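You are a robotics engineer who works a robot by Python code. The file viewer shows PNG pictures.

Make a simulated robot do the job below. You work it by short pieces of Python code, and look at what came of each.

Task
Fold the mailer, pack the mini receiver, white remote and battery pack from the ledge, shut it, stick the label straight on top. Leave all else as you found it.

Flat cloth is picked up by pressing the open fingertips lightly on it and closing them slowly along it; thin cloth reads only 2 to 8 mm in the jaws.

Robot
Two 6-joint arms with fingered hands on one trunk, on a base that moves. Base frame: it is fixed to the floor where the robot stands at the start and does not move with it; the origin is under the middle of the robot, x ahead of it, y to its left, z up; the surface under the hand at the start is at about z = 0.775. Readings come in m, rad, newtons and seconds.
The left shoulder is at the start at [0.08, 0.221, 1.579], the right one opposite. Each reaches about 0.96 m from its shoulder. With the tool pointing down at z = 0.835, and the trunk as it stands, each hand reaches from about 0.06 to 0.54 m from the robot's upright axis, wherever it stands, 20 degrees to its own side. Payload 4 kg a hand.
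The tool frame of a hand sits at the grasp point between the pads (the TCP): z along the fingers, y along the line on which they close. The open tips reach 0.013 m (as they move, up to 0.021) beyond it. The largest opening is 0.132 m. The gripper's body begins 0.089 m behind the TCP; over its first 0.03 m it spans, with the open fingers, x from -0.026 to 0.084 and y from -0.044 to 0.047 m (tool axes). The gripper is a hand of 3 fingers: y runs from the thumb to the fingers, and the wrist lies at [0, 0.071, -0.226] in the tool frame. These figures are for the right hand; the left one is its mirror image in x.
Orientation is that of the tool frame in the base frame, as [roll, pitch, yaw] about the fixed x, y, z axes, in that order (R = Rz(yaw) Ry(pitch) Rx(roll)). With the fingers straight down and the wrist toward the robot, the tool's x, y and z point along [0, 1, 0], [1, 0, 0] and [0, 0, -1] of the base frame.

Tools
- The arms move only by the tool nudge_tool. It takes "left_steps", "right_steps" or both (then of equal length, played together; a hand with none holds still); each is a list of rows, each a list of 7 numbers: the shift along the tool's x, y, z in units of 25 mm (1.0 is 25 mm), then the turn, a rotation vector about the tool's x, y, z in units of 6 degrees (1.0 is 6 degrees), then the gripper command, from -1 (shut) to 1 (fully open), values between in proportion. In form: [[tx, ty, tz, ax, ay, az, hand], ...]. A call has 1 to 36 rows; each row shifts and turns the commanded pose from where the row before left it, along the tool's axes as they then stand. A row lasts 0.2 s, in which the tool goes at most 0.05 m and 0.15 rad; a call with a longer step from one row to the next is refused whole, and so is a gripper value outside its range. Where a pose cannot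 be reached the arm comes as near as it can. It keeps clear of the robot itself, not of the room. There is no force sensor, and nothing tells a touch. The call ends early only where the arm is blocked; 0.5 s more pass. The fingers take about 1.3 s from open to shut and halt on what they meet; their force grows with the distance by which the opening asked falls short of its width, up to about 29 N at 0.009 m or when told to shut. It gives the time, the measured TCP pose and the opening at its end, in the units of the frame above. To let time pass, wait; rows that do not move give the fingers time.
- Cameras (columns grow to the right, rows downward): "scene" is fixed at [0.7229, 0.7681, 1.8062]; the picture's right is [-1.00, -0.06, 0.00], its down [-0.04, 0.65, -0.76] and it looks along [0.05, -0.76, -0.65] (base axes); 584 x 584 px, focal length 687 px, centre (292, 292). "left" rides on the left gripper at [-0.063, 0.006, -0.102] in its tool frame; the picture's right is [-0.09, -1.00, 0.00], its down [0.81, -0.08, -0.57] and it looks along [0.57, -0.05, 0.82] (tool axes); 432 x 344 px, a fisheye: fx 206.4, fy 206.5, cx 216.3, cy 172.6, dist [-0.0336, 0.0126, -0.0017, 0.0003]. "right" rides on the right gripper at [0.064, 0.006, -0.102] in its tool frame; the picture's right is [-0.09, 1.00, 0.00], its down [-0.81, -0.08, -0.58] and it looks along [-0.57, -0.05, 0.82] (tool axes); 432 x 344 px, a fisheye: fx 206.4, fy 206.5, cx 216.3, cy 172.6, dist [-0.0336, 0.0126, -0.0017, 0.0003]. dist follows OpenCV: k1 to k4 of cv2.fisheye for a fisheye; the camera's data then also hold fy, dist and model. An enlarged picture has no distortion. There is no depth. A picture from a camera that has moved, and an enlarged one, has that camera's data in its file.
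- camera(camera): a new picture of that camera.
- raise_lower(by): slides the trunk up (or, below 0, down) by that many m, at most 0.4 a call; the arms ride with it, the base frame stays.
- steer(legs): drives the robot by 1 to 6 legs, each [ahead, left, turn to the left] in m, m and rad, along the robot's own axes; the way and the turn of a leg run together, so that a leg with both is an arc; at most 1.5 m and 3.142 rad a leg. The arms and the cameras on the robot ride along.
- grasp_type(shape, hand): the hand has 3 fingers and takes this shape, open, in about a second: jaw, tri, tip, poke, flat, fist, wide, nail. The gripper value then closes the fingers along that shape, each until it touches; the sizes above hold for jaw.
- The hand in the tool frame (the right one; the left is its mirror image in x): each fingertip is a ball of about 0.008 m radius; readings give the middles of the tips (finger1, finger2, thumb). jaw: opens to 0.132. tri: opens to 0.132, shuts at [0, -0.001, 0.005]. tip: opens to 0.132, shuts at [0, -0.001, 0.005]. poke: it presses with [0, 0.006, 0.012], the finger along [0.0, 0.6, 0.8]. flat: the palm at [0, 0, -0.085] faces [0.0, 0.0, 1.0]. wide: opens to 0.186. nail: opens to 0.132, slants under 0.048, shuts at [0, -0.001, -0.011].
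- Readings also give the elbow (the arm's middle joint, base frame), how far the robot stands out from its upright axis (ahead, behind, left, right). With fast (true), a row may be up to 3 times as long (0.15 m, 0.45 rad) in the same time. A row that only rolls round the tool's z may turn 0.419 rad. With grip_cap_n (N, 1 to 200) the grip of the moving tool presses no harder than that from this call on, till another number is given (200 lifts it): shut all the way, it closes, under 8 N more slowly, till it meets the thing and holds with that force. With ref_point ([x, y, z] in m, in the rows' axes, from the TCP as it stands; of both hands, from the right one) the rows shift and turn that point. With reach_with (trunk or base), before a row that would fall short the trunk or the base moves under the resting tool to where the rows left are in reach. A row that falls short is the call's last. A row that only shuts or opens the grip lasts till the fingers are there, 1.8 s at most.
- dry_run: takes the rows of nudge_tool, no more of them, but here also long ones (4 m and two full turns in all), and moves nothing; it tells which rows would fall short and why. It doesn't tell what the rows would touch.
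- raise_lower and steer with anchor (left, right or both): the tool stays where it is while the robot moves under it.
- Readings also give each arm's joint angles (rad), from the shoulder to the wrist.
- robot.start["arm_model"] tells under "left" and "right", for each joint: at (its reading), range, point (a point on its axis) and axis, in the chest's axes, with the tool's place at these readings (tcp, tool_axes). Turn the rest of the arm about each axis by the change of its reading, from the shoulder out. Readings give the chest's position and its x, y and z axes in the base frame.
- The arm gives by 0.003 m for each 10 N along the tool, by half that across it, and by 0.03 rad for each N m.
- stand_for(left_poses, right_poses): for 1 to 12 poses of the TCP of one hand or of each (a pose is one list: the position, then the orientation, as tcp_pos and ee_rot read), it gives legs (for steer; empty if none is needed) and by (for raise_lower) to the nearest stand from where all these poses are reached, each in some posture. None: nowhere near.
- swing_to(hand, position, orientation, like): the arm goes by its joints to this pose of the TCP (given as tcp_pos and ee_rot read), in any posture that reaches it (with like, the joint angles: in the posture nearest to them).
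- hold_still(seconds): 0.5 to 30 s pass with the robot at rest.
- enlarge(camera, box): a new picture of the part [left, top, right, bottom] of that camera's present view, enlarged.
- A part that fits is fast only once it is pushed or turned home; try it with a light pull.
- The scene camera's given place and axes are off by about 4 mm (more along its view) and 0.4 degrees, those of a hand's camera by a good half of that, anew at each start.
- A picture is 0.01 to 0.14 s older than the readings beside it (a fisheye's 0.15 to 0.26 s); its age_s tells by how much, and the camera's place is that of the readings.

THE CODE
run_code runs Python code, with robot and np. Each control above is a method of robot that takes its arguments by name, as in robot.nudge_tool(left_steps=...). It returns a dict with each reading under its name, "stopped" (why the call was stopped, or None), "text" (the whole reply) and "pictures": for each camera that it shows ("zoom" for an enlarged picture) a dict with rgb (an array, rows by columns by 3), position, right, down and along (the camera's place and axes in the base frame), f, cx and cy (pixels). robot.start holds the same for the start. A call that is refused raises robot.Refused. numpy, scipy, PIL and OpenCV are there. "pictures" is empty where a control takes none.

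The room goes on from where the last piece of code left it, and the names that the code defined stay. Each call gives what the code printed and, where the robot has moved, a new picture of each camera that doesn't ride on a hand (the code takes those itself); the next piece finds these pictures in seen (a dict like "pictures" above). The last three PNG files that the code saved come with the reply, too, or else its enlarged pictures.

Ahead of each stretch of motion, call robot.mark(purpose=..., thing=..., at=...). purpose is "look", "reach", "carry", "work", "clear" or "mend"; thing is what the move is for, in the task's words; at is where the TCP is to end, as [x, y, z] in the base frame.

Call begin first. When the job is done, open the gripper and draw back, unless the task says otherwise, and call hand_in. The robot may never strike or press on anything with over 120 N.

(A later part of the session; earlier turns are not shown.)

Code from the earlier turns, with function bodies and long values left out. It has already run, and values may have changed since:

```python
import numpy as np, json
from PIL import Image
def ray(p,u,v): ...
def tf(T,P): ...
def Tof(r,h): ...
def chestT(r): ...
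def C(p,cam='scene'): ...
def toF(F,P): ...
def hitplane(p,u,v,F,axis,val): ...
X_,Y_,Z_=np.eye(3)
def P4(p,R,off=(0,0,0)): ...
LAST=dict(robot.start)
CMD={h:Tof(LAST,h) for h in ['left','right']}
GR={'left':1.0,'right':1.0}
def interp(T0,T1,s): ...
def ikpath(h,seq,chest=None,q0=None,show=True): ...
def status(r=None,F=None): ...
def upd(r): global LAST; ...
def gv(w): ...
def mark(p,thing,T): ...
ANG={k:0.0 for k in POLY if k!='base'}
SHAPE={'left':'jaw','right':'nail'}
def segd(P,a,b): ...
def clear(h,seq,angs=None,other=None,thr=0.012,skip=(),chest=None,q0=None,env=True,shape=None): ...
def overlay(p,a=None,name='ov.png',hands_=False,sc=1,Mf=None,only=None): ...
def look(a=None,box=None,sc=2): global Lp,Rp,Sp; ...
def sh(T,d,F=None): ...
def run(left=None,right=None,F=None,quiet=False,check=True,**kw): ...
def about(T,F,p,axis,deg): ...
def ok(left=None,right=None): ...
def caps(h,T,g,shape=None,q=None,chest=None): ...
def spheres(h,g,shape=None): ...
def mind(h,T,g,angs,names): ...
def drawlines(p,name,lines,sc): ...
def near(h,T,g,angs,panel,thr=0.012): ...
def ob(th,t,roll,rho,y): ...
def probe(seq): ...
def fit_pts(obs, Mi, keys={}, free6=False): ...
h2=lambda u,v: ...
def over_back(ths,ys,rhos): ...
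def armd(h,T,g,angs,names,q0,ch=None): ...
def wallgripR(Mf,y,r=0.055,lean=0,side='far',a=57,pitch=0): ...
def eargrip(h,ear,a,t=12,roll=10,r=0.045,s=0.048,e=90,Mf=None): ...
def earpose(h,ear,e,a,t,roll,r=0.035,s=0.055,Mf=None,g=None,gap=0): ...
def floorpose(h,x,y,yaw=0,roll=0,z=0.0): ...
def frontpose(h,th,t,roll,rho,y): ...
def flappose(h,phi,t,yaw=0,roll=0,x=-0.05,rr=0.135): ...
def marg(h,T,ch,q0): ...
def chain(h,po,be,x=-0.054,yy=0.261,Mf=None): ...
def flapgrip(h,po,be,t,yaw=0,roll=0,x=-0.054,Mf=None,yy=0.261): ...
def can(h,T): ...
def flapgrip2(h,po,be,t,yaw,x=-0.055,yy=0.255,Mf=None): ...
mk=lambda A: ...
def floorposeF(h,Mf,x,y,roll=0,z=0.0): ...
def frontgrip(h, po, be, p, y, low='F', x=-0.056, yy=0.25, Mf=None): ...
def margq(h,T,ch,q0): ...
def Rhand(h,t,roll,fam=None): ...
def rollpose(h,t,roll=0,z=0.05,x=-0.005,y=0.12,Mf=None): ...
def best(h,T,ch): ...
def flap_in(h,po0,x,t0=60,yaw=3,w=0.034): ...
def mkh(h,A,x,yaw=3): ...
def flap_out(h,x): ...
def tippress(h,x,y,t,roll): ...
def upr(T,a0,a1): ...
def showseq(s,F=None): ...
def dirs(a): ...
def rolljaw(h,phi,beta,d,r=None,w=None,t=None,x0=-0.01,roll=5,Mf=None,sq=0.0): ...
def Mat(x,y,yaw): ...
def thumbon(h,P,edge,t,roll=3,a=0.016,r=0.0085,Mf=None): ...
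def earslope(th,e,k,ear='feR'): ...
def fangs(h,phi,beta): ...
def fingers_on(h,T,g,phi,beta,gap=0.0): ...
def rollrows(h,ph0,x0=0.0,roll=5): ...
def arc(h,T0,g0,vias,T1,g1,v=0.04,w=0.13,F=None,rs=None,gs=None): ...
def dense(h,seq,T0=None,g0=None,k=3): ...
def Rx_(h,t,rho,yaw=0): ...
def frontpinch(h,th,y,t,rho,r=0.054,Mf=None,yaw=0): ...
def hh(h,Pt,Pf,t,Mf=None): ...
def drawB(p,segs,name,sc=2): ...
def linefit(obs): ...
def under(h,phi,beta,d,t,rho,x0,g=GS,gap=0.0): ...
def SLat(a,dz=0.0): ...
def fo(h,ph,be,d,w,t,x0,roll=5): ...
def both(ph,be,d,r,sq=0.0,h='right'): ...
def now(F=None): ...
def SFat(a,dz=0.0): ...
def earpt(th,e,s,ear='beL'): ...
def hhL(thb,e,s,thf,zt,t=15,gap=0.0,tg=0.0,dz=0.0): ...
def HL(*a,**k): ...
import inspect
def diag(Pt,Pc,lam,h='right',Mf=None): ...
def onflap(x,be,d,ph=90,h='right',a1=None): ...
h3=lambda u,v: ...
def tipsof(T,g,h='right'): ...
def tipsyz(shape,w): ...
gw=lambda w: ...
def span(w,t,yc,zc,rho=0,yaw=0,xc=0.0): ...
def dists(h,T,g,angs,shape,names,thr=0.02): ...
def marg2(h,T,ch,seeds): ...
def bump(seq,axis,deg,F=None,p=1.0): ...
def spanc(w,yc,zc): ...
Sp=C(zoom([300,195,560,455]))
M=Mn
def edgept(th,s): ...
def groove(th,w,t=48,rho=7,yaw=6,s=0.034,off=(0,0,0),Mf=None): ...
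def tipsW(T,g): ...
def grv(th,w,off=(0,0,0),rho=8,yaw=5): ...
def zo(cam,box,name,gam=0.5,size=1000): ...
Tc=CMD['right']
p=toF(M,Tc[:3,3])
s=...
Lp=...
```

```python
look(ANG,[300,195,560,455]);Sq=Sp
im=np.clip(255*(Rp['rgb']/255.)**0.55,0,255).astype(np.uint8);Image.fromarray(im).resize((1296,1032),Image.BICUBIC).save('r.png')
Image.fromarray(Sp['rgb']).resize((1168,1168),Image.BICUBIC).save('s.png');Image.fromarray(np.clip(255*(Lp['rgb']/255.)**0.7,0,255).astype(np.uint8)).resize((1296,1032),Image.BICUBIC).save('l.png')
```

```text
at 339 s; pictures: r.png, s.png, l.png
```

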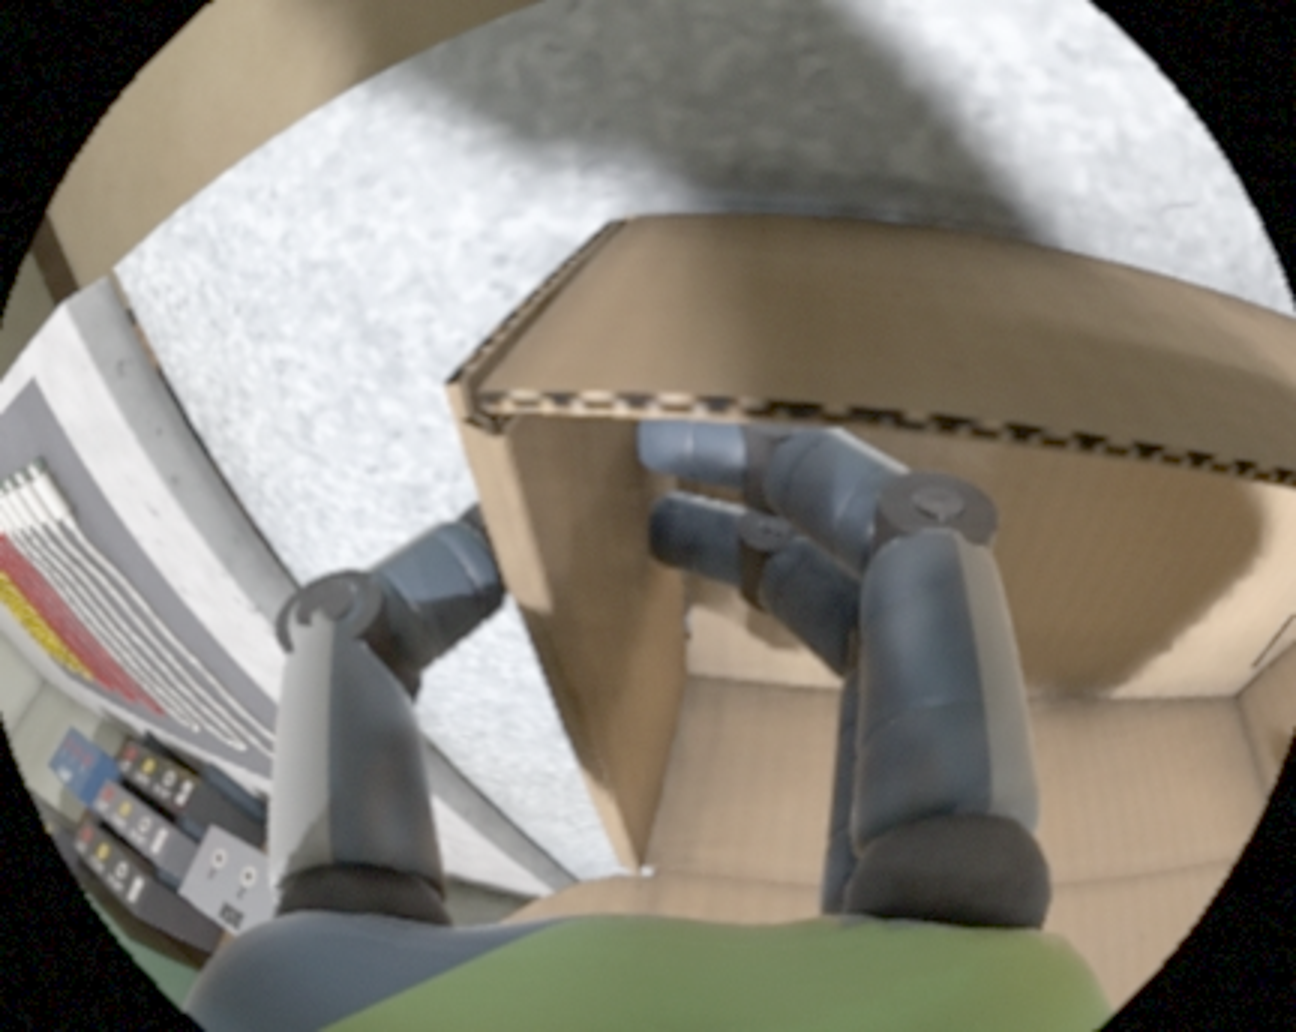

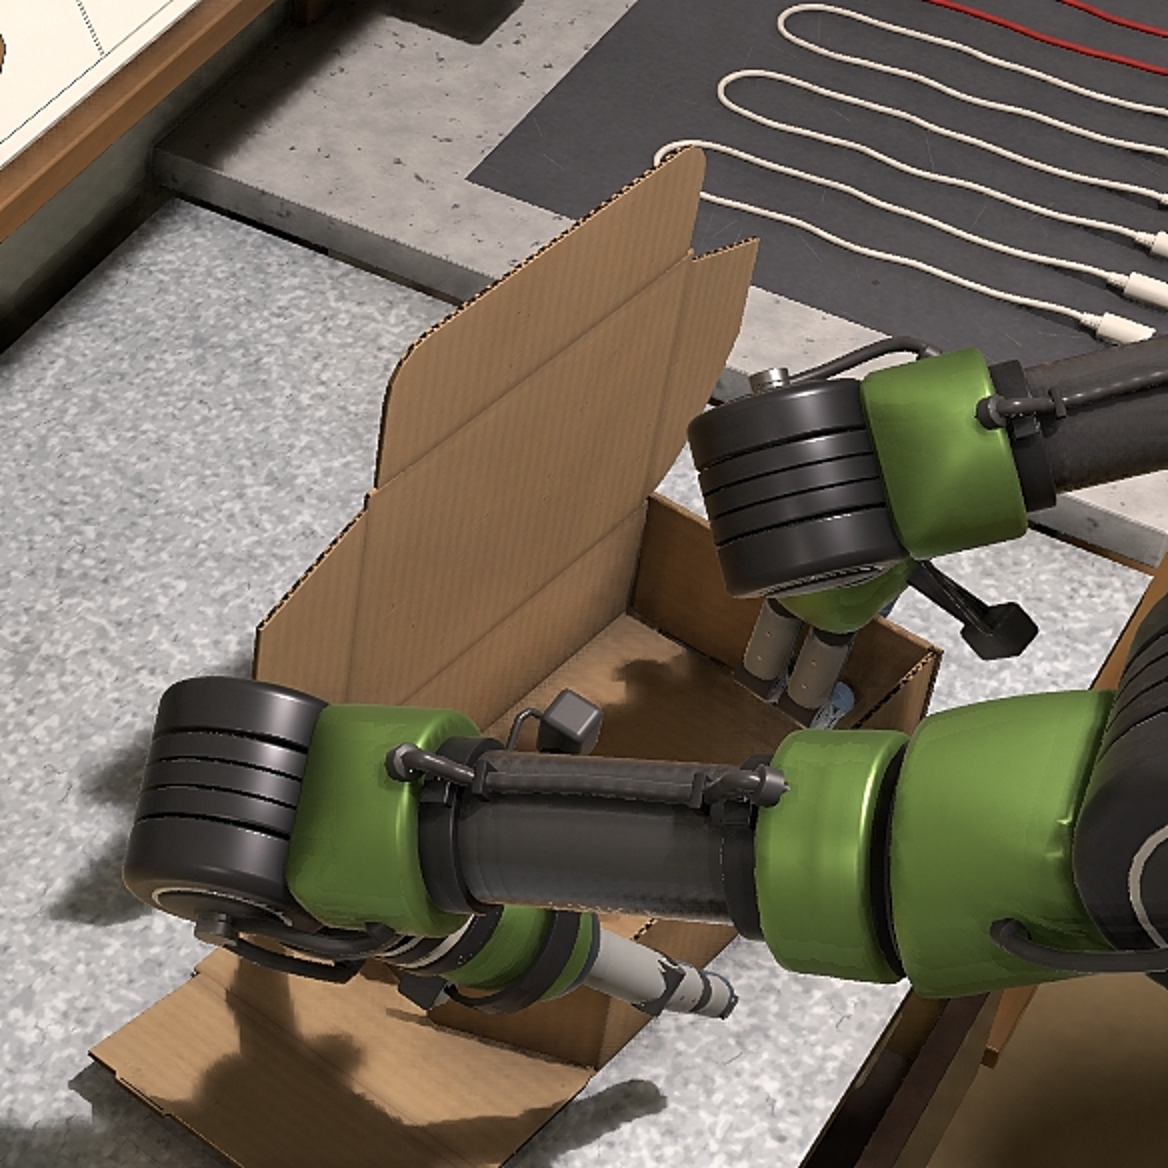

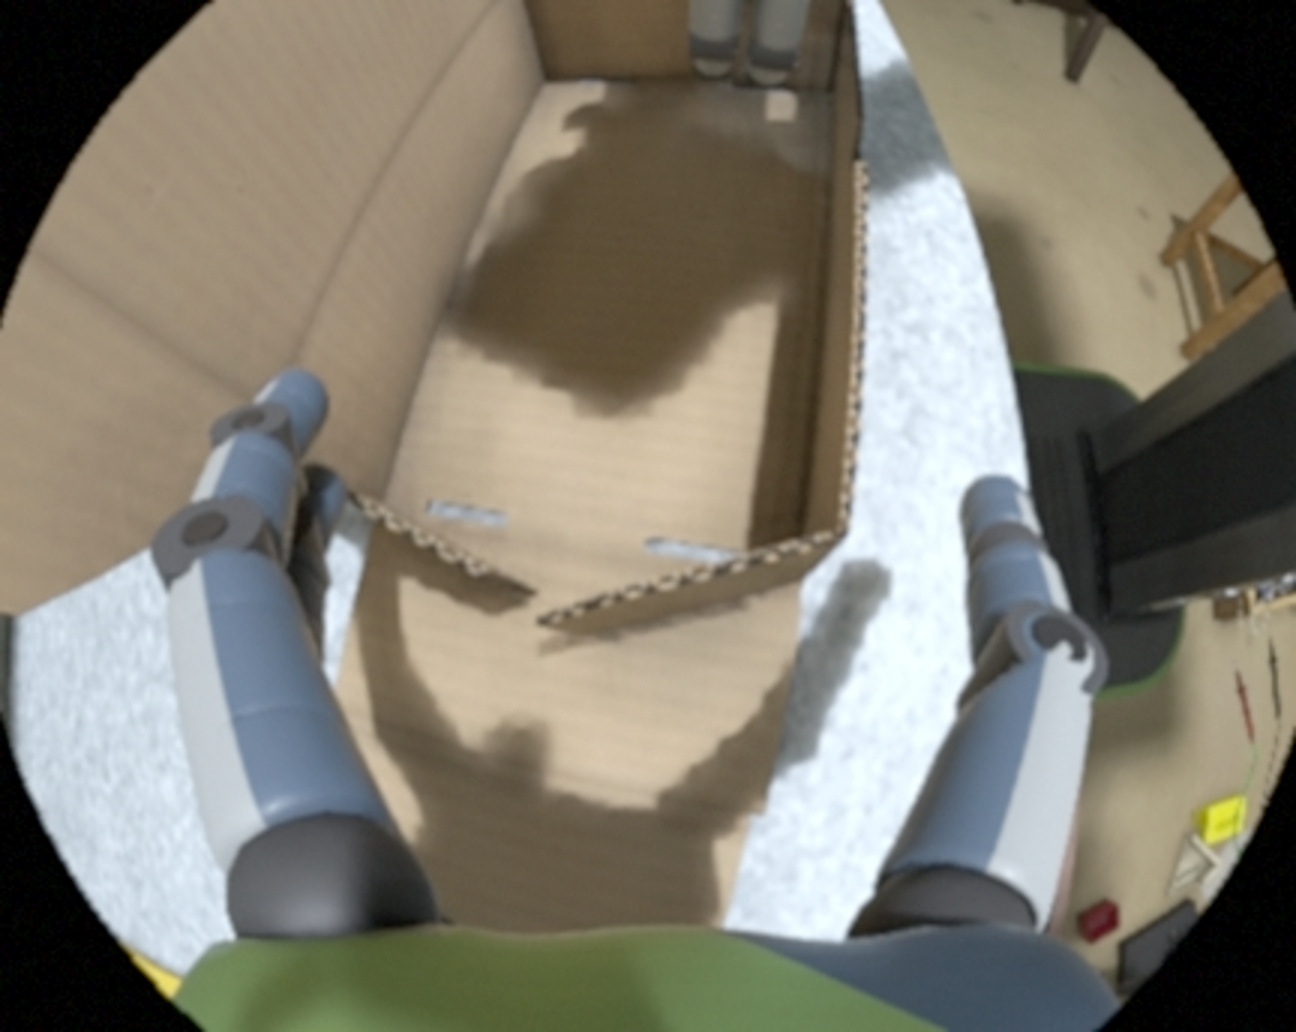

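```python
obs=[(Sp,'dustL',(0.27,0.1765),h2(259,627)),(Sp,'dustR',(0.27,-0.1765),h2(758,238)),(Sp,'lid',(0.2985,0.1125),h2(369,493)),(Sp,'lid',(0.2985,-0.1125),h2(690,251)),
 (Sp,'inL',(0.072,0.275),h2(92,1054)),(Sp,'outL',(-0.0775,0.1245),h2(592,1071)),(Sp,'outR',(-0.0775,-0.198),h2(940,651)),(Sp,'base',(0.075,-0.115),h2(628,614)),
 (Lp,'feL',(-0.1475,0.1215,0),h3(843,533)),(Lp,'outL',(-0.0775,0.1245),h3(803,578)),(Lp,'outL',(0.0775,0.1245),h3(367,540)),(Lp,'outL',(-0.0775,0.198),h3(765,812)),(Lp,'base',(0.075,-0.115),h3(547,80)),(Lp,'beL',(0.084,0.1935,0),h3(535,594)),(Lp,'feL',(-0.132,0.1935,0),h3(541,622)),
 (Rp,'outR',(-0.0775,-0.198),h3(455,381)),(Rp,'base',(-0.0775,-0.1245),h3(620,222)),(Rp,'base',(0.075,0.120),h3(1240,695)),(Rp,'base',(0.075,-0.115),h3(687,675))]
Mn,an=fit_pts(obs,M,dict(front=90,back=91,feL=68,beL=70,outL=10,outR=91),False)
print(toF(M,Mn[:3,3]));M=Mn;ANG.update(an);ANG.update(spR=70,inR=110)
status(F=M)
overlay(dict(Rp,rgb=np.clip(255*(Rp['rgb']/255.)**0.55,0,255).astype(np.uint8)),ANG,'r.png',sc=2)
overlay(dict(Lp,rgb=np.clip(255*(Lp['rgb']/255.)**0.7,0,255).astype(np.uint8)),ANG,'l.png',sc=2)
```

```text
res [[0.7, 2.0], [-0.7, 0.7], [-0.4, 2.7], [-1.4, -0.0], [-2.6, -0.3], [0.4, 1.2], [-3.4, -0.7], [-5.0, -1.5], [0.5, -2.7], [-1.0, 1.0], [2.0, -9.2], [-0.6, -1.5], [-3.5, 0.9], [-1.6, -0.5], [-0.8, 0.2], [-0.1, -6.8], [-4.5, -5.4], [-1.3, -3.2], [1.3, -2.9]] (array([-0.0337, -0.1392, -0.0005]), np.float64(-9.13)) [ 0.  0. -0.] {'front': np.float64(89.3), 'back': np.float64(90.9), 'feL': np.float64(65.0), 'beL': np.float64(73.1), 'outL': np.float64(2.8), 'outR': np.float64(91.8)}
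[0.     0.0005 0.    ]
left tcp [-0.0376  0.1216  0.0853] meas-cmd(mm) [ 1.  -2.7  2.1] ang 0.19 w 0.1418 tips [[0.0385, 0.1188, 0.1046], [0.0395, 0.1353, 0.087], [-0.1147, 0.1116, 0.0706]]
right tcp [-0.0337 -0.1147  0.0327] meas-cmd(mm) [ 0.3  1.3 12.1] ang 0.44 w 0.0206 tips [[-0.0454, -0.1068, 0.0302], [-0.0219, -0.1069, 0.0323], [-0.0342, -0.1278, 0.0348]]
stopped None clock 339.4
at 339 s; pictures: r.png, l.png
```

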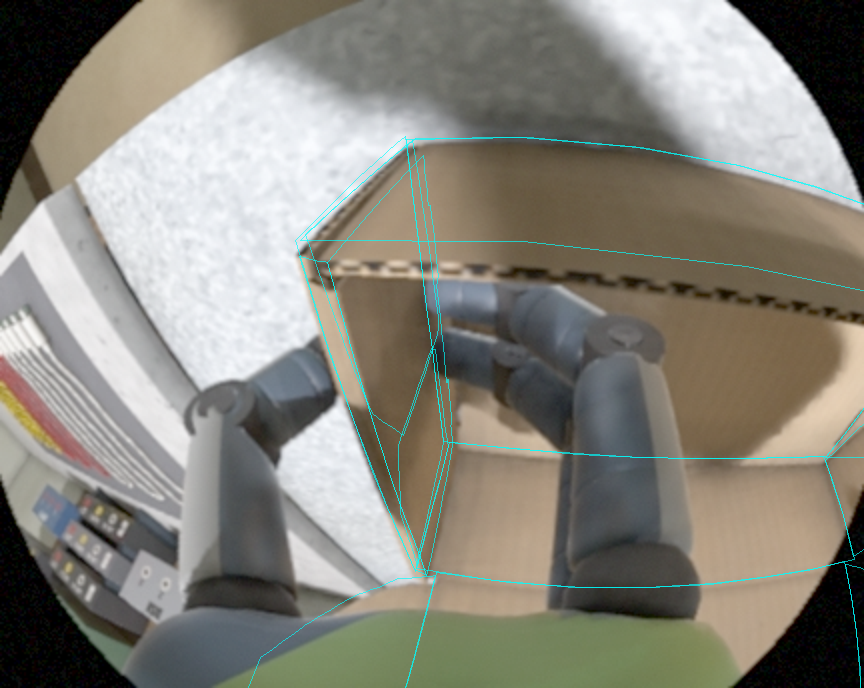

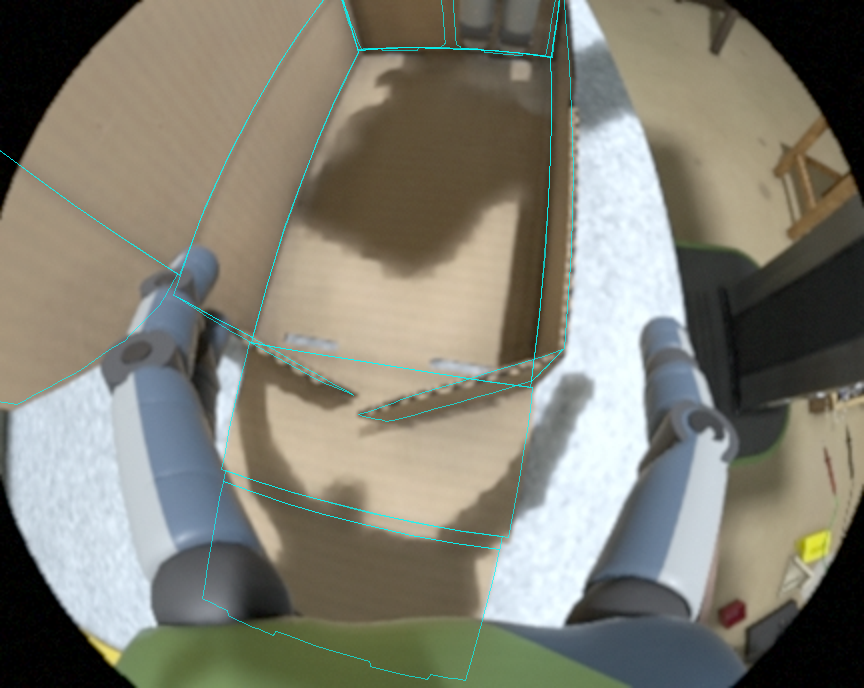

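```python
SH0=dict(SHAPE);SHAPE['left']='jaw'
def topress(h,x,yr,z,t,roll,w=0.0):
    """h presses the far wall's ridge with its two fingertips; centre of the finger pair at (x,yr,z)"""
    return M@P4([x,yr,z],Rhand(h,t,roll),[0,w/2+0.008,0.005]),gv(w) if w>0 else -1
def pinchw(h,x,y,z,t,roll): return M@P4([x,y,z],Rhand(h,t,roll),[0,-0.001,0.004])
ch=chestT(LAST);qR=LAST['right_joint angles']
for tr,rr in ((15,8),(20,8),(25,8)):
  TR=pinchw('right',-0.034,-0.1175,0.028,tr,rr);mr=marg2('right',TR,ch,[[-0.4,0.09,0,1.34,-0.5,-1.65,-1.0]])
  for tl,rl in ((40,12),(46,12),(52,12)):
    TL,g=topress('left',0.032,-0.1155,0.088,tl,rl);ml=marg2('left',TL,ch,[[-0.5,-0.1,0,1.3,-0.6,-1.2,-1.0]])
    cl=caps('left',TL,-1,'jaw',ml[2],ch);cr=caps('right',TR,gv(0.009),'jaw',mr[2],ch);best=[]
    for n1,a1,b1,r1 in cl:
        P=a1+(b1-a1)*np.linspace(0,1,8)[:,None]
        for n2,a2,b2,r2 in cr: best.append((round((segd(P,a2,b2).min()-r1-r2)*1000),n1,n2))
    print(tr,rr,tl,rl,'%.2f(J%d)'%mr[:2],'%.2f(J%d)'%ml[:2],sorted(best)[:3],{k:round(v*1000) for k,v in mind('left',TL,-1,ANG,['lid','dustR','tuck','inR']).items()},can('left',TL) if 0 else '')
SHAPE.update(SH0)
```

```text
15 8 40 12 0.53(J6) 0.81(J6) [(-12, 'wrist', 'wrist'), (0, 'fore', 'wrist'), (1, 'wrist', 'fore')] {'lid': 10, 'dustR': 23, 'tuck': 21, 'inR': 2, 'table': 68} 
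15 8 46 12 0.53(J6) 0.84(J4) [(6, 'wrist', 'wrist'), (18, 'fore', 'wrist'), (18, 'wrist', 'fore')] {'lid': 8, 'dustR': 23, 'tuck': 21, 'inR': 2, 'table': 68} 
15 8 52 12 0.53(J6) 0.79(J4) [(24, 'wrist', 'wrist'), (27, 'f2', 'f1'), (28, 'f1', 'f1')] {'lid': 5, 'dustR': 23, 'tuck': 18, 'inR': 2, 'table': 66} 
20 8 40 12 0.59(J6) 0.81(J6) [(6, 'wrist', 'wrist'), (18, 'fore', 'wrist'), (18, 'wrist', 'fore')] {'lid': 10, 'dustR': 23, 'tuck': 21, 'inR': 2, 'table': 68} 
20 8 46 12 0.59(J6) 0.84(J4) [(25, 'wrist', 'wrist'), (28, 'f2', 'f1'), (29, 'f1', 'f1')] {'lid': 8, 'dustR': 23, 'tuck': 21, 'inR': 2, 'table': 68} 
20 8 52 12 0.59(J6) 0.79(J4) [(28, 'f2', 'f1'), (30, 'f1', 'f1'), (31, 'ftip', 'f1')] {'lid': 5, 'dustR': 23, 'tuck': 18, 'inR': 2, 'table': 66} 
25 8 40 12 0.65(J6) 0.81(J6) [(25, 'wrist', 'wrist'), (28, 'f2', 'f1'), (30, 'f1', 'f1')] {'lid': 10, 'dustR': 23, 'tuck': 21, 'inR': 2, 'table': 68} 
25 8 46 12 0.65(J6) 0.84(J4) [(28, 'f2', 'f1'), (30, 'ftip', 'f1'), (31, 'f1', 'f1')] {'lid': 8, 'dustR': 23, 'tuck': 21, 'inR': 2, 'table': 68} 
25 8 52 12 0.65(J6) 0.79(J4) [(28, 'f2', 'f1'), (30, 'ftip', 'f1'), (33, 'f1', 'f1')] {'lid': 5, 'dustR': 23, 'tuck': 18, 'inR': 2, 'table': 66}
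at 339 s; pictures: none, as the robot has not moved
```

```python
r=upd(robot.grasp_type(shape='jaw',hand='left'));SHAPE['left']='jaw';GR['left']=1.0
Tc=CMD['right'];pm=toF(M,tf(Tof(LAST,'right'),[0,-0.002,0.001]));print(pm,toF(M,tf(Tc,[0,-0.002,0.001])))
TRn=M@P4([-0.034,-0.1160,0.0165],Rhand('right',20,8),[0,-0.002,0.001])
sR=[(interp(Tc,TRn,i/8),-1) for i in range(1,9)]
# keep the pinch point on a straight line
p0=tf(Tc,[0,-0.002,0.001]);p1=tf(TRn,[0,-0.002,0.001])
for i,(T,g) in enumerate(sR): T[:3,3]+=p0+(p1-p0)*(i+1)/8-tf(T,[0,-0.002,0.001])
TL,_=topress('left',0.020,-0.1135,0.097,46,15)
sL=arc('left',CMD['left'],1.0,[[-0.03,0.108,0.112],[-0.01,0.02,0.125],[0.012,-0.07,0.118]],TL,-1,v=0.03,w=0.125,rs=[0.1,0.55,0.92],gs=[0.7,-0.3,-0.95])
sRf=sR+[sR[-1]]*(len(sL)-len(sR))
clear('left',sL,ANG,other=sRf,thr=0.02);clear('right',sR,ANG,thr=0.012,skip=('outR','inR','spR','feR','beR'))
print(len(sL),ok(sL,sRf))
```

```text
[-0.0336 -0.1169  0.0322] [-0.0339 -0.1182  0.0201]
left 14 rows; max err 0.0000 margins [1.38 1.31 0.78 2.38 0.01 1.74] maxstep 0.12 q_end [-0.48  0.21  0.    1.19  0.02 -1.13 -1.26]
  nail-spR 8@13; nail-inR 8@13; ttip-spR 10@13; ttip-inR 10@13; ftip-spR 11@13; ftip-inR 11@13; nail-outR 11@13; nail-front 11@2; ttip-front 14@1; ftip-outR 14@13; ttip-outR 16@13; nail-beR 17@13; f2-other palm 18@13; f2-other f1 19@13; f1-other palm 19@13; ttip-feL 20@0
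right 8 rows; max err 0.0000 margins [1.34 1.15 0.73 2.17 0.29 1.99] maxstep 0.09 q_end [-0.3  -0.01  0.    1.33 -0.38 -1.38 -1.01]
  nail-table -2@7; nail-base -1@7; ttip-table 2@7; ttip-base 3@7; ftip-table 5@0; ftip-base 5@0
['every row is in reach']
14 True
at 340 s; pictures: scene
```

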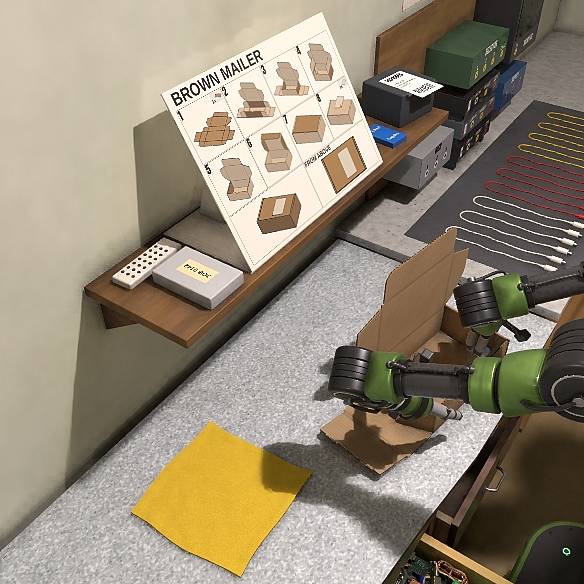

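```python
mark('reach','mailer right wall top',TL)
r=run(left=sL,right=sRf,F=M,grip_cap_n=25);print(r['right_fingertips'])
look(ANG,[380,230,540,390])
overlay(dict(Lp,rgb=np.clip(255*(Lp['rgb']/255.)**0.6,0,255).astype(np.uint8)),ANG,'l.png',sc=3)
overlay(dict(Rp,rgb=np.clip(255*(Rp['rgb']/255.)**0.55,0,255).astype(np.uint8)),ANG,'r.png',sc=2)
```

```text
left tcp [ 0.0222 -0.1085  0.096 ] meas-cmd(mm) [ 1.6 -4.2  1.2] ang 0.48 w 0.0001 tips [[0.0106, -0.1176, 0.0939], [0.0338, -0.1187, 0.1007], [0.0244, -0.1052, 0.0874]]
right tcp [-0.0334 -0.1177  0.0274] meas-cmd(mm) [ 0.8 -3.3  9.3] ang 0.49 w 0.0197 tips [[-0.046, -0.1046, 0.0263], [-0.0222, -0.1044, 0.0307], [-0.0332, -0.1244, 0.0282]]
stopped None clock 343.7
chest tilt [-0.0001  0.0003]
[[0.0126, 0.0126, 0.0037], [-0.0116, 0.0131, 0.003], [-0.0003, -0.006, -0.003]]
at 344 s; pictures: scene, s.png, l.png, r.png
```

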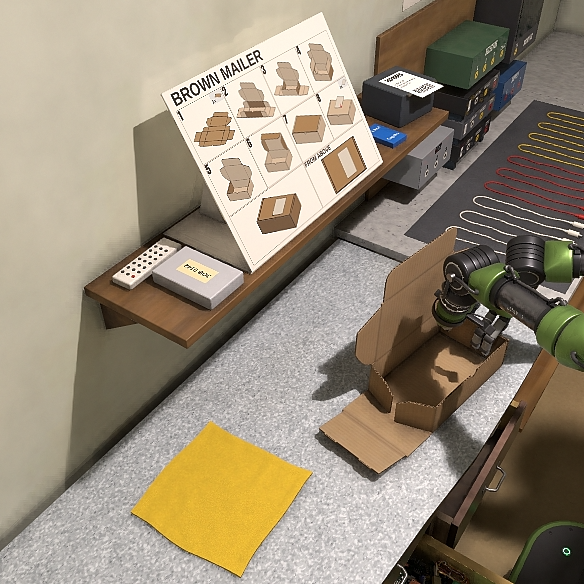

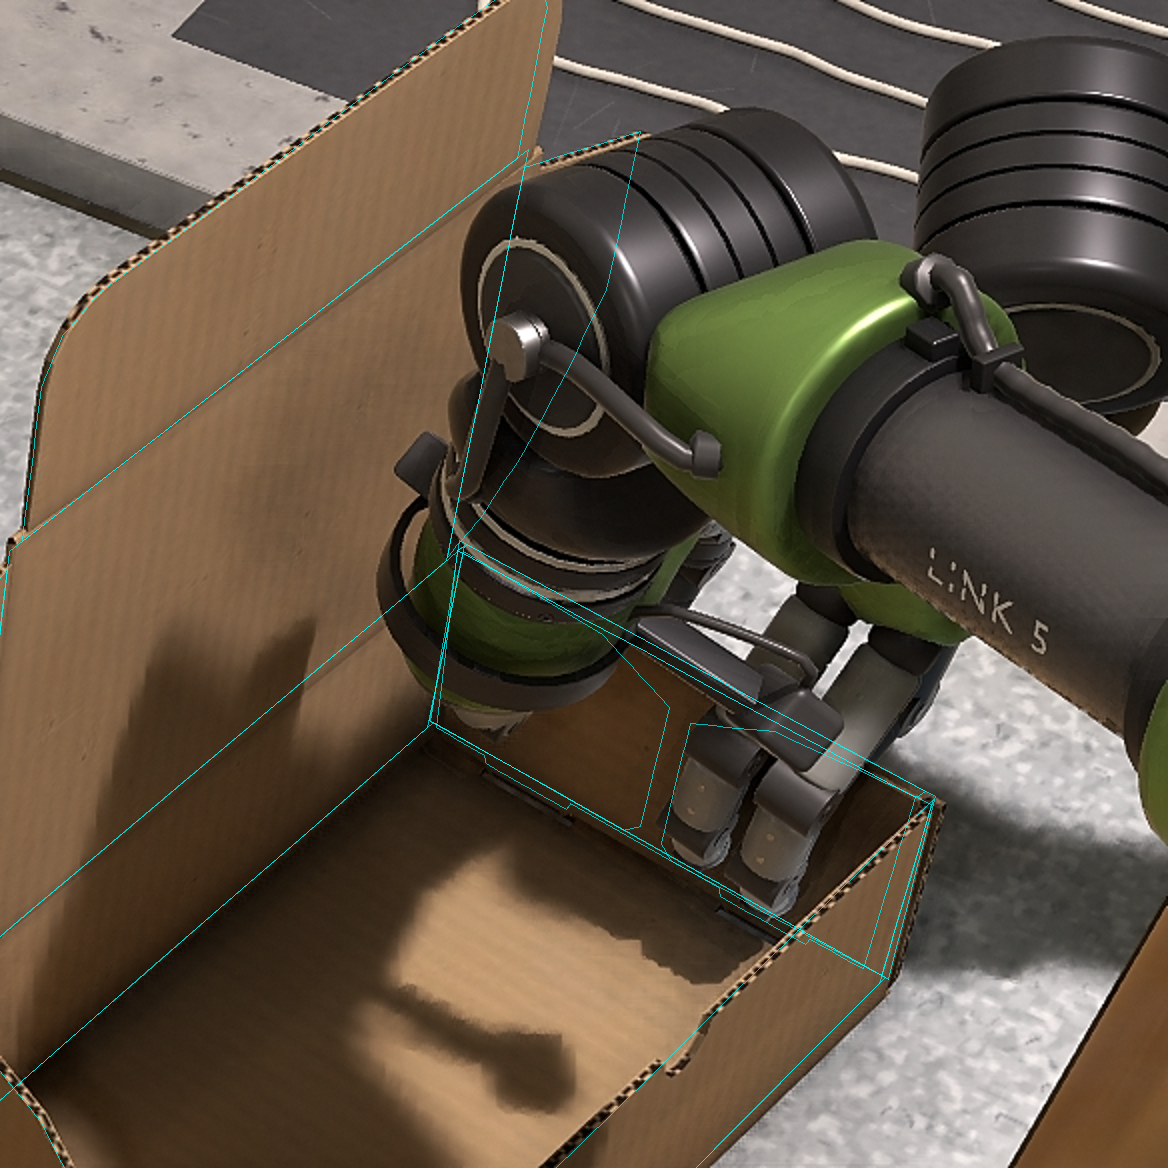

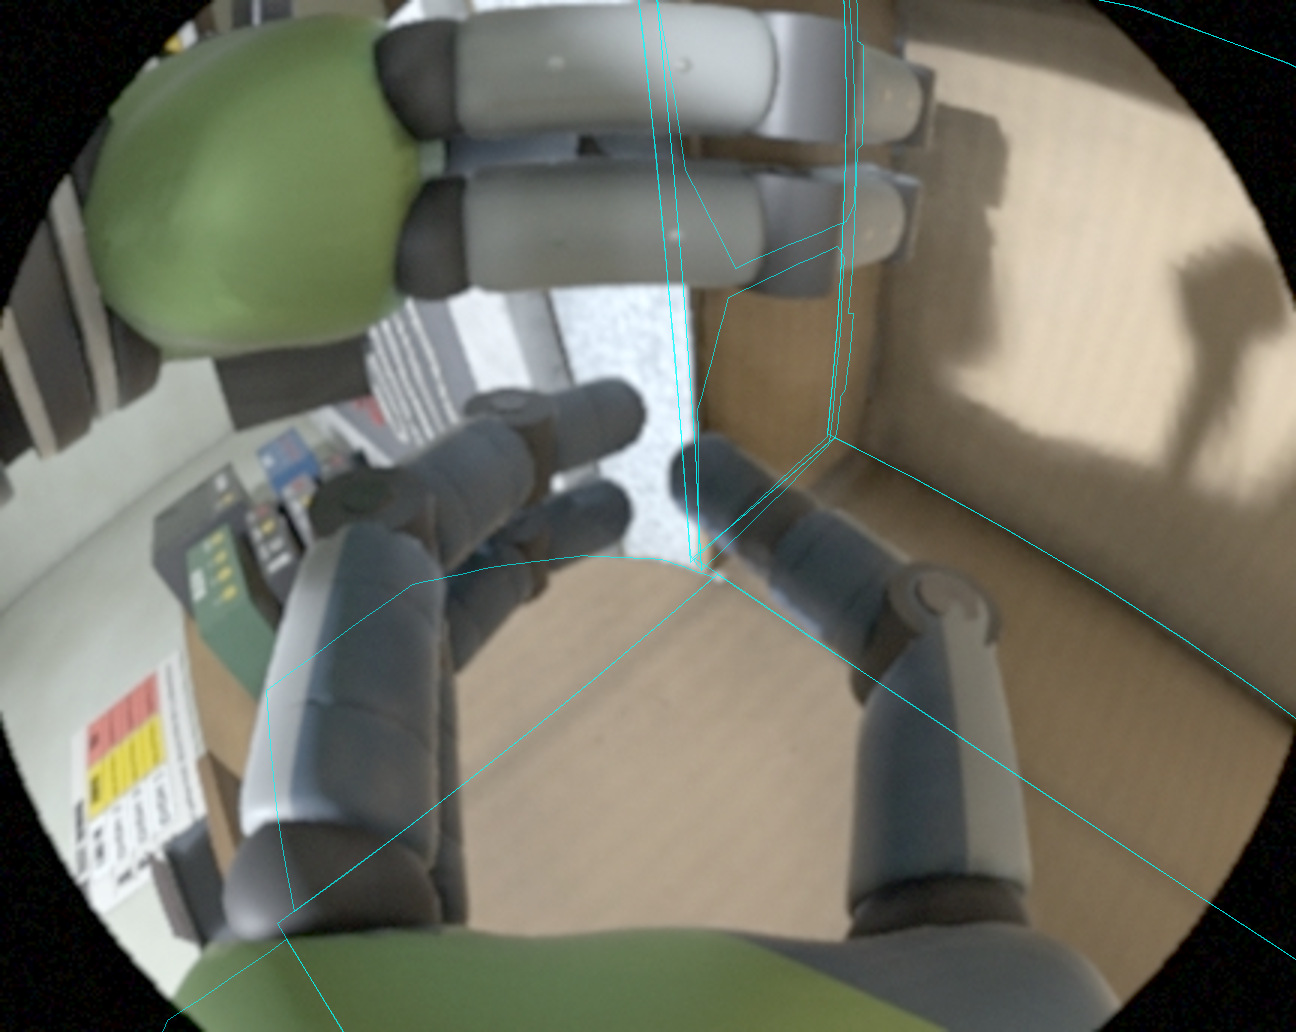

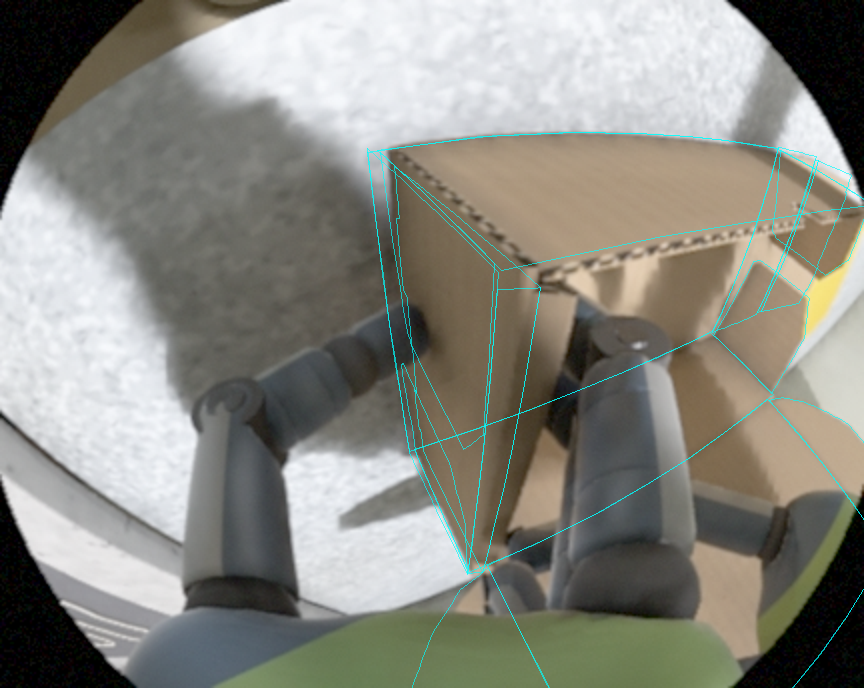

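```python
Tc=CMD['left']
s=[(sh(Tc,[0,0.0062,-0.002],M),-1),(sh(Tc,[0,0.0062,-0.007],M),-1),(sh(Tc,[0,0.0062,-0.011],M),-1),(sh(Tc,[0,0.0062,-0.015],M),-1)]
ikpath('left',s)
if ok(s):
    mark('work','mailer right inner wall tabs',s[-1][0])
    r=run(left=s,F=M,grip_cap_n=25)
    zc=zo('scene',[430,315,500,365],'c.png');za=zo('left',[240,0,340,160],'a.png');zb=zo('right',[215,95,315,195],'b.png')
```

```text
left 4 rows; max err 0.0000 margins [1.4  1.36 0.92 2.84 0.88 1.72] maxstep 0.02 q_end [-0.47  0.22  0.    1.14  0.03 -1.08 -1.28]
['every row is in reach']
left tcp [ 0.0245 -0.1042  0.0894] meas-cmd(mm) [ 3.9 -6.   9.6] ang 0.34 w 0.0001 tips [[0.0128, -0.1103, 0.0871], [0.0363, -0.1082, 0.0923], [0.025, -0.1048, 0.0896]]
right tcp [-0.0335 -0.1177  0.0271] meas-cmd(mm) [ 0.7 -3.2  9. ] ang 0.68 w 0.0201 tips [[-0.0455, -0.1038, 0.0271], [-0.0222, -0.1043, 0.0305], [-0.0333, -0.1243, 0.0279]]
stopped None clock 345.2
chest tilt [0.0009 0.0005]
at 345 s; pictures: scene, c.png, a.png, b.png
```

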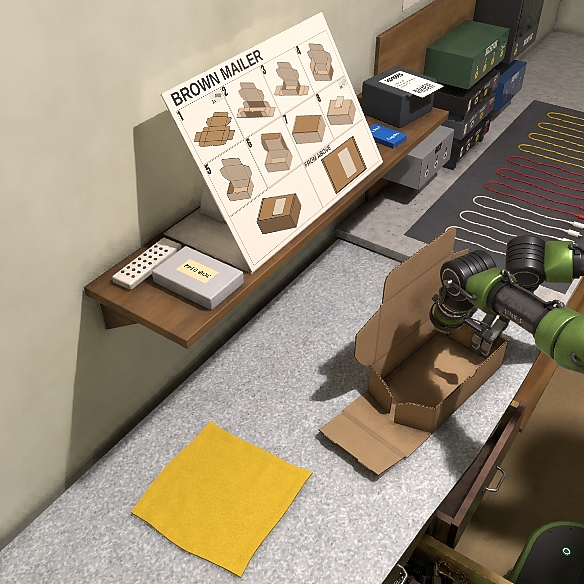

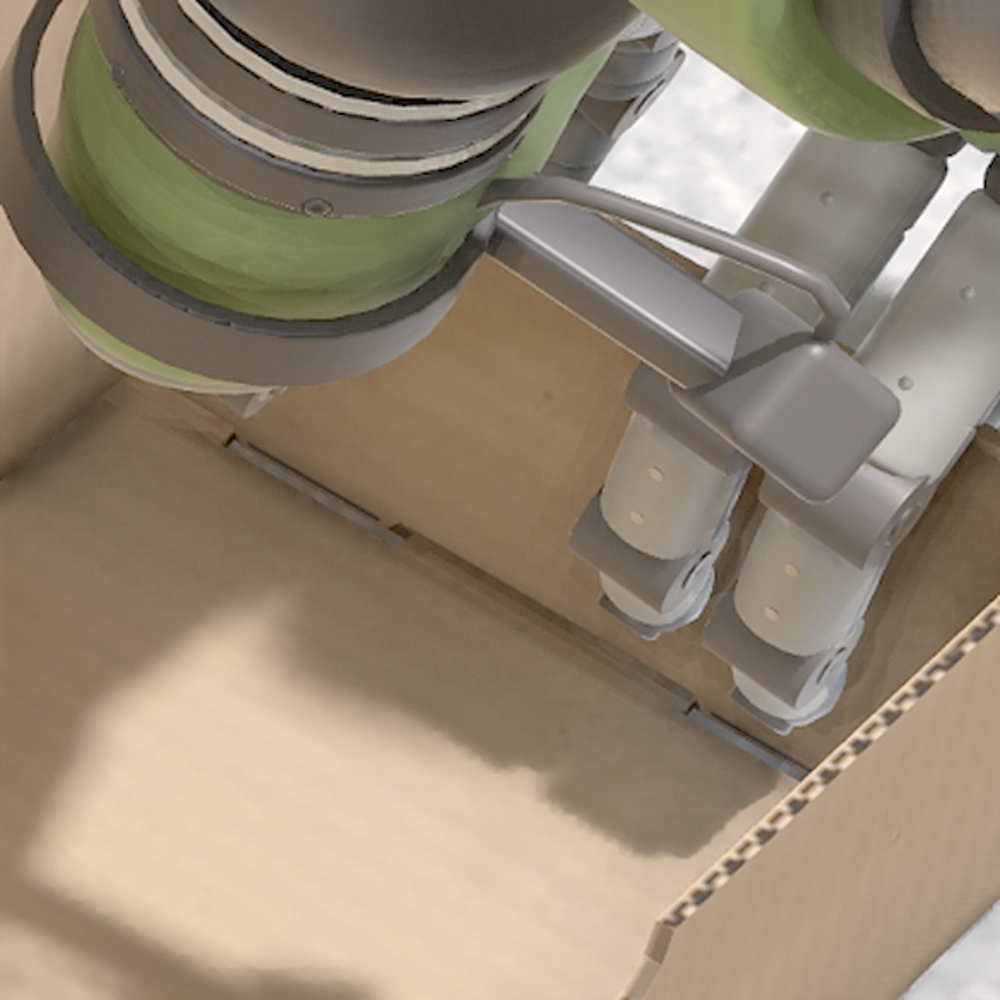

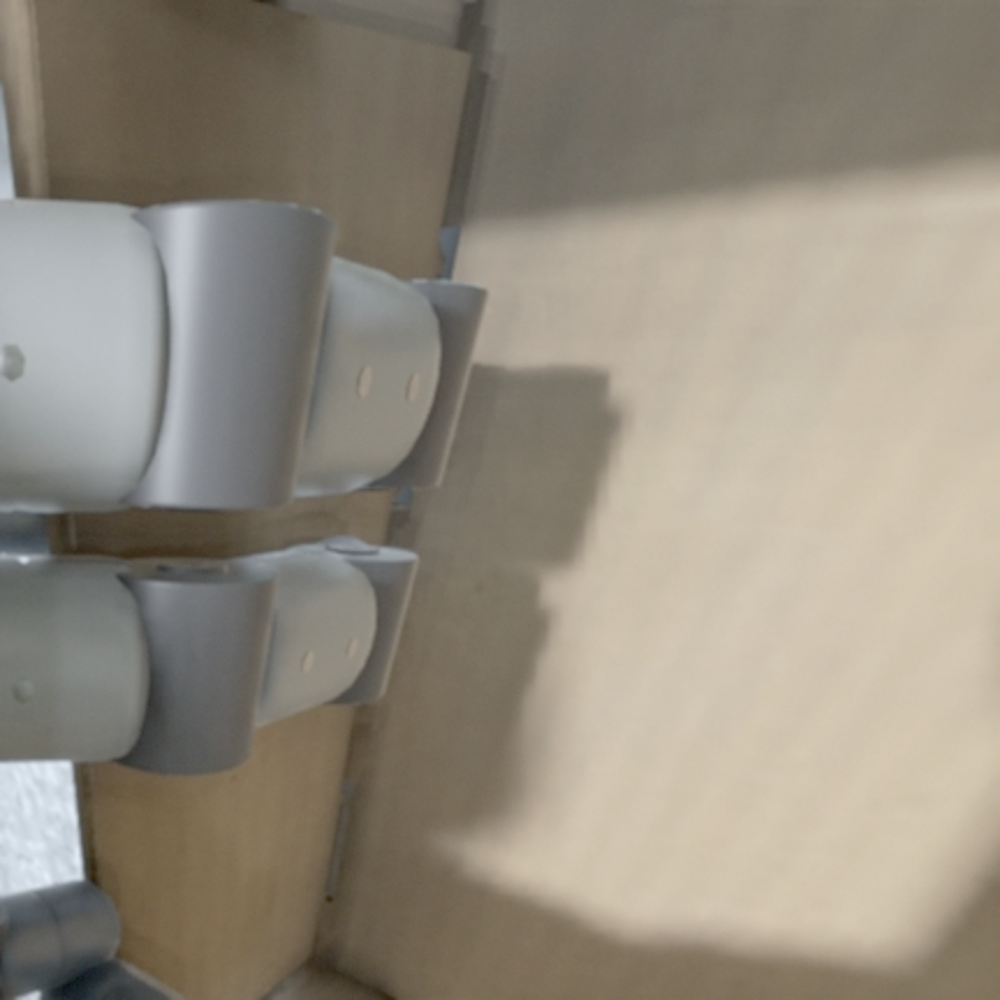

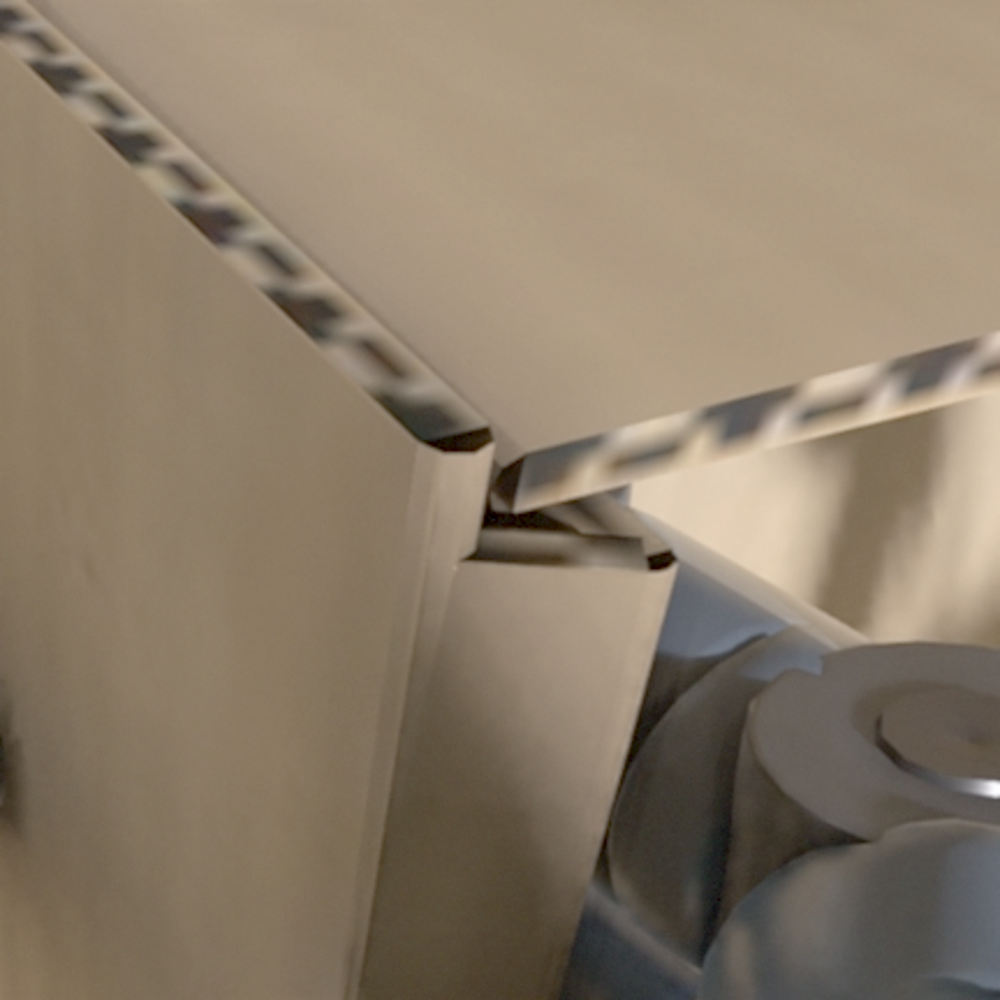

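```python
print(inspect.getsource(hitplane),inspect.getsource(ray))
def hitM(p,u,v,axis,val):
    o,d=p['position'],ray(p,u,v);d=d[1] if isinstance(d,tuple) else d
    o=toF(M,o);d=M[:3,:3].T@np.asarray(d);return (o+d*(val-o[axis])/d[axis]).round(4)
k=zb['rgb'].shape[1]/1000
print(toF(M,zb['position']))
for x in (-0.072,-0.0745):
    print(x,[hitM(zb,u*k,v*k,0,x).tolist() for u,v in ((460,562),(476,530),(645,569),(677,562),(648,545),(600,492),(555,503))])
print([hitM(zb,u*k,v*k,0,-0.0775).tolist() for u,v in ((415,440),(440,451),(490,445),(492,427))])
print([hitM(zb,u*k,v*k,0,x).tolist() for x,u,v in ((-0.078,525,455),(-0.075,515,510),(-0.078,1000,333))])
zc=zo('scene',[440,338,464,362],'c.png')
```

```text
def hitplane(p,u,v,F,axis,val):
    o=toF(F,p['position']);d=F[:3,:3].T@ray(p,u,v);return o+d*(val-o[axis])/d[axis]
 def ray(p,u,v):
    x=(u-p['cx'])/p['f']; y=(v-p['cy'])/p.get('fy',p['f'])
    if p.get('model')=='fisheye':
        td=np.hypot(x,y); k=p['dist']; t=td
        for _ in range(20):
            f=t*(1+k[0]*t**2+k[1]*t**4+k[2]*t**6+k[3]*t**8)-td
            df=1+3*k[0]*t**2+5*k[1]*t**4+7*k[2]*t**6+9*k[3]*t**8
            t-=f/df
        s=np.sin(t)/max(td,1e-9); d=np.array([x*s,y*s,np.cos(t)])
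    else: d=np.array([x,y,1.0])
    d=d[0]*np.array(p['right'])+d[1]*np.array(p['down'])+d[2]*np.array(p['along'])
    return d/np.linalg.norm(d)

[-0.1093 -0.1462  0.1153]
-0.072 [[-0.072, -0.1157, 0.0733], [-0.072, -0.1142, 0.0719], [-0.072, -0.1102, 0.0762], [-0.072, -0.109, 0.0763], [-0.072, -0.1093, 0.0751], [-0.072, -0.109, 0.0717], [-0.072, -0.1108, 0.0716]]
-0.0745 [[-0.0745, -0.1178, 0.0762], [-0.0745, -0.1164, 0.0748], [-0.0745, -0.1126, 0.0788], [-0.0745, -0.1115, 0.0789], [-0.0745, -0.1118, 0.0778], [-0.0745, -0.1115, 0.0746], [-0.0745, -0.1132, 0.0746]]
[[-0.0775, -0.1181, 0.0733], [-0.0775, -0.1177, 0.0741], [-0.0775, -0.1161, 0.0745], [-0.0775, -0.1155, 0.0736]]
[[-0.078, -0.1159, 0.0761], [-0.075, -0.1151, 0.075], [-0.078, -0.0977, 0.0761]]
at 345 s; pictures: c.png
```

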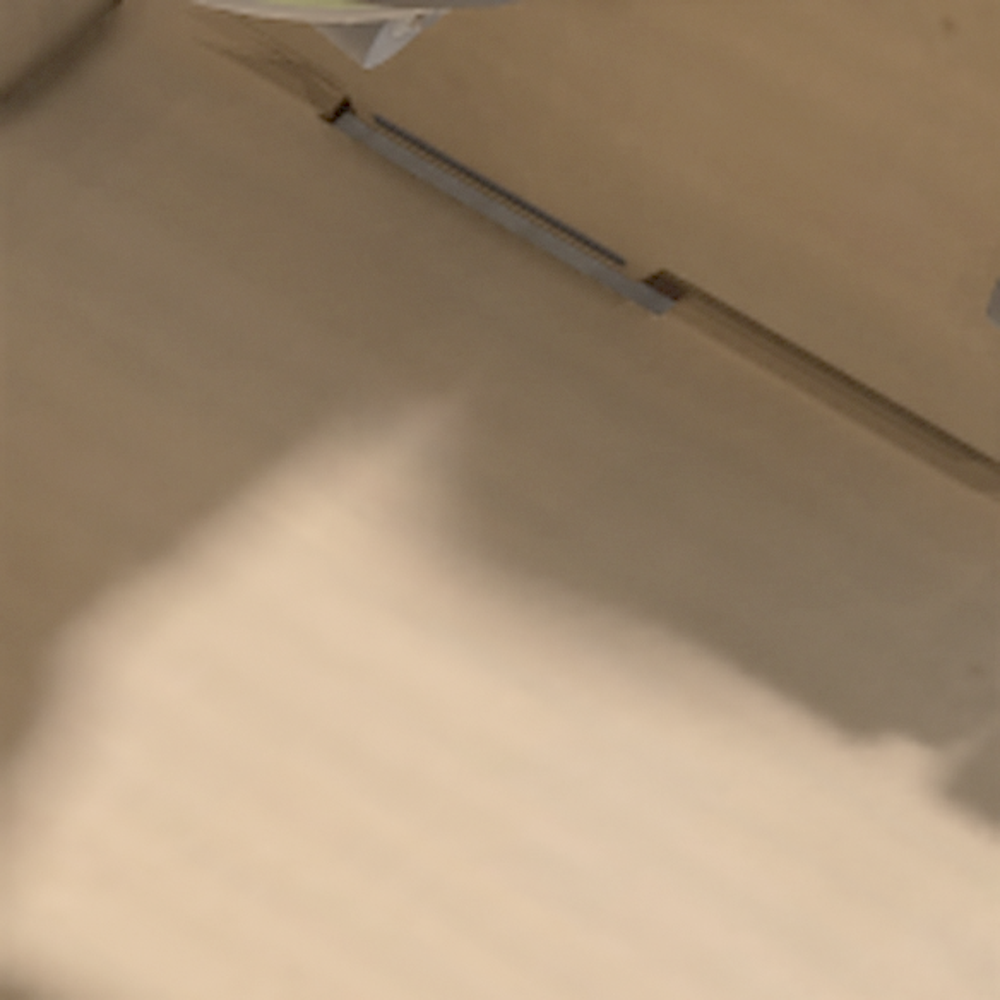

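```python
TcL=CMD['left'];TcR=CMD['right']
sl=[(sh(TcL,[0,0,0.003],M),-1),(sh(TcL,[0,0,0.006],M),-1),(sh(TcL,[0,0,0.006],M),-1)]
sr=[(sh(TcR,[0,0,0.0035],M),-1),(sh(TcR,[0,0,0.007],M),-1),(sh(TcR,[0,0,0.007],M),-1)]
r=run(left=sl,right=sr,F=M,grip_cap_n=8)
zc=zo('scene',[440,338,464,362],'c.png');zb=zo('right',[215,95,315,195],'b.png')
```

```text
left tcp [ 0.0229 -0.1027  0.0907] meas-cmd(mm) [ 2.3 -4.6  4.9] ang 0.17 w 0.0001 tips [[0.012, -0.1095, 0.0873], [0.0342, -0.1075, 0.0931], [0.0244, -0.1037, 0.0883]]
right tcp [-0.0323 -0.1173  0.0291] meas-cmd(mm) [ 2.  -2.8  4. ] ang 0.34 w 0.0168 tips [[-0.044, -0.1028, 0.0283], [-0.0204, -0.103, 0.0321], [-0.032, -0.1266, 0.0257]]
stopped None clock 346.4
chest tilt [-0.0013  0.0006]
at 347 s; pictures: scene, c.png, b.png
```

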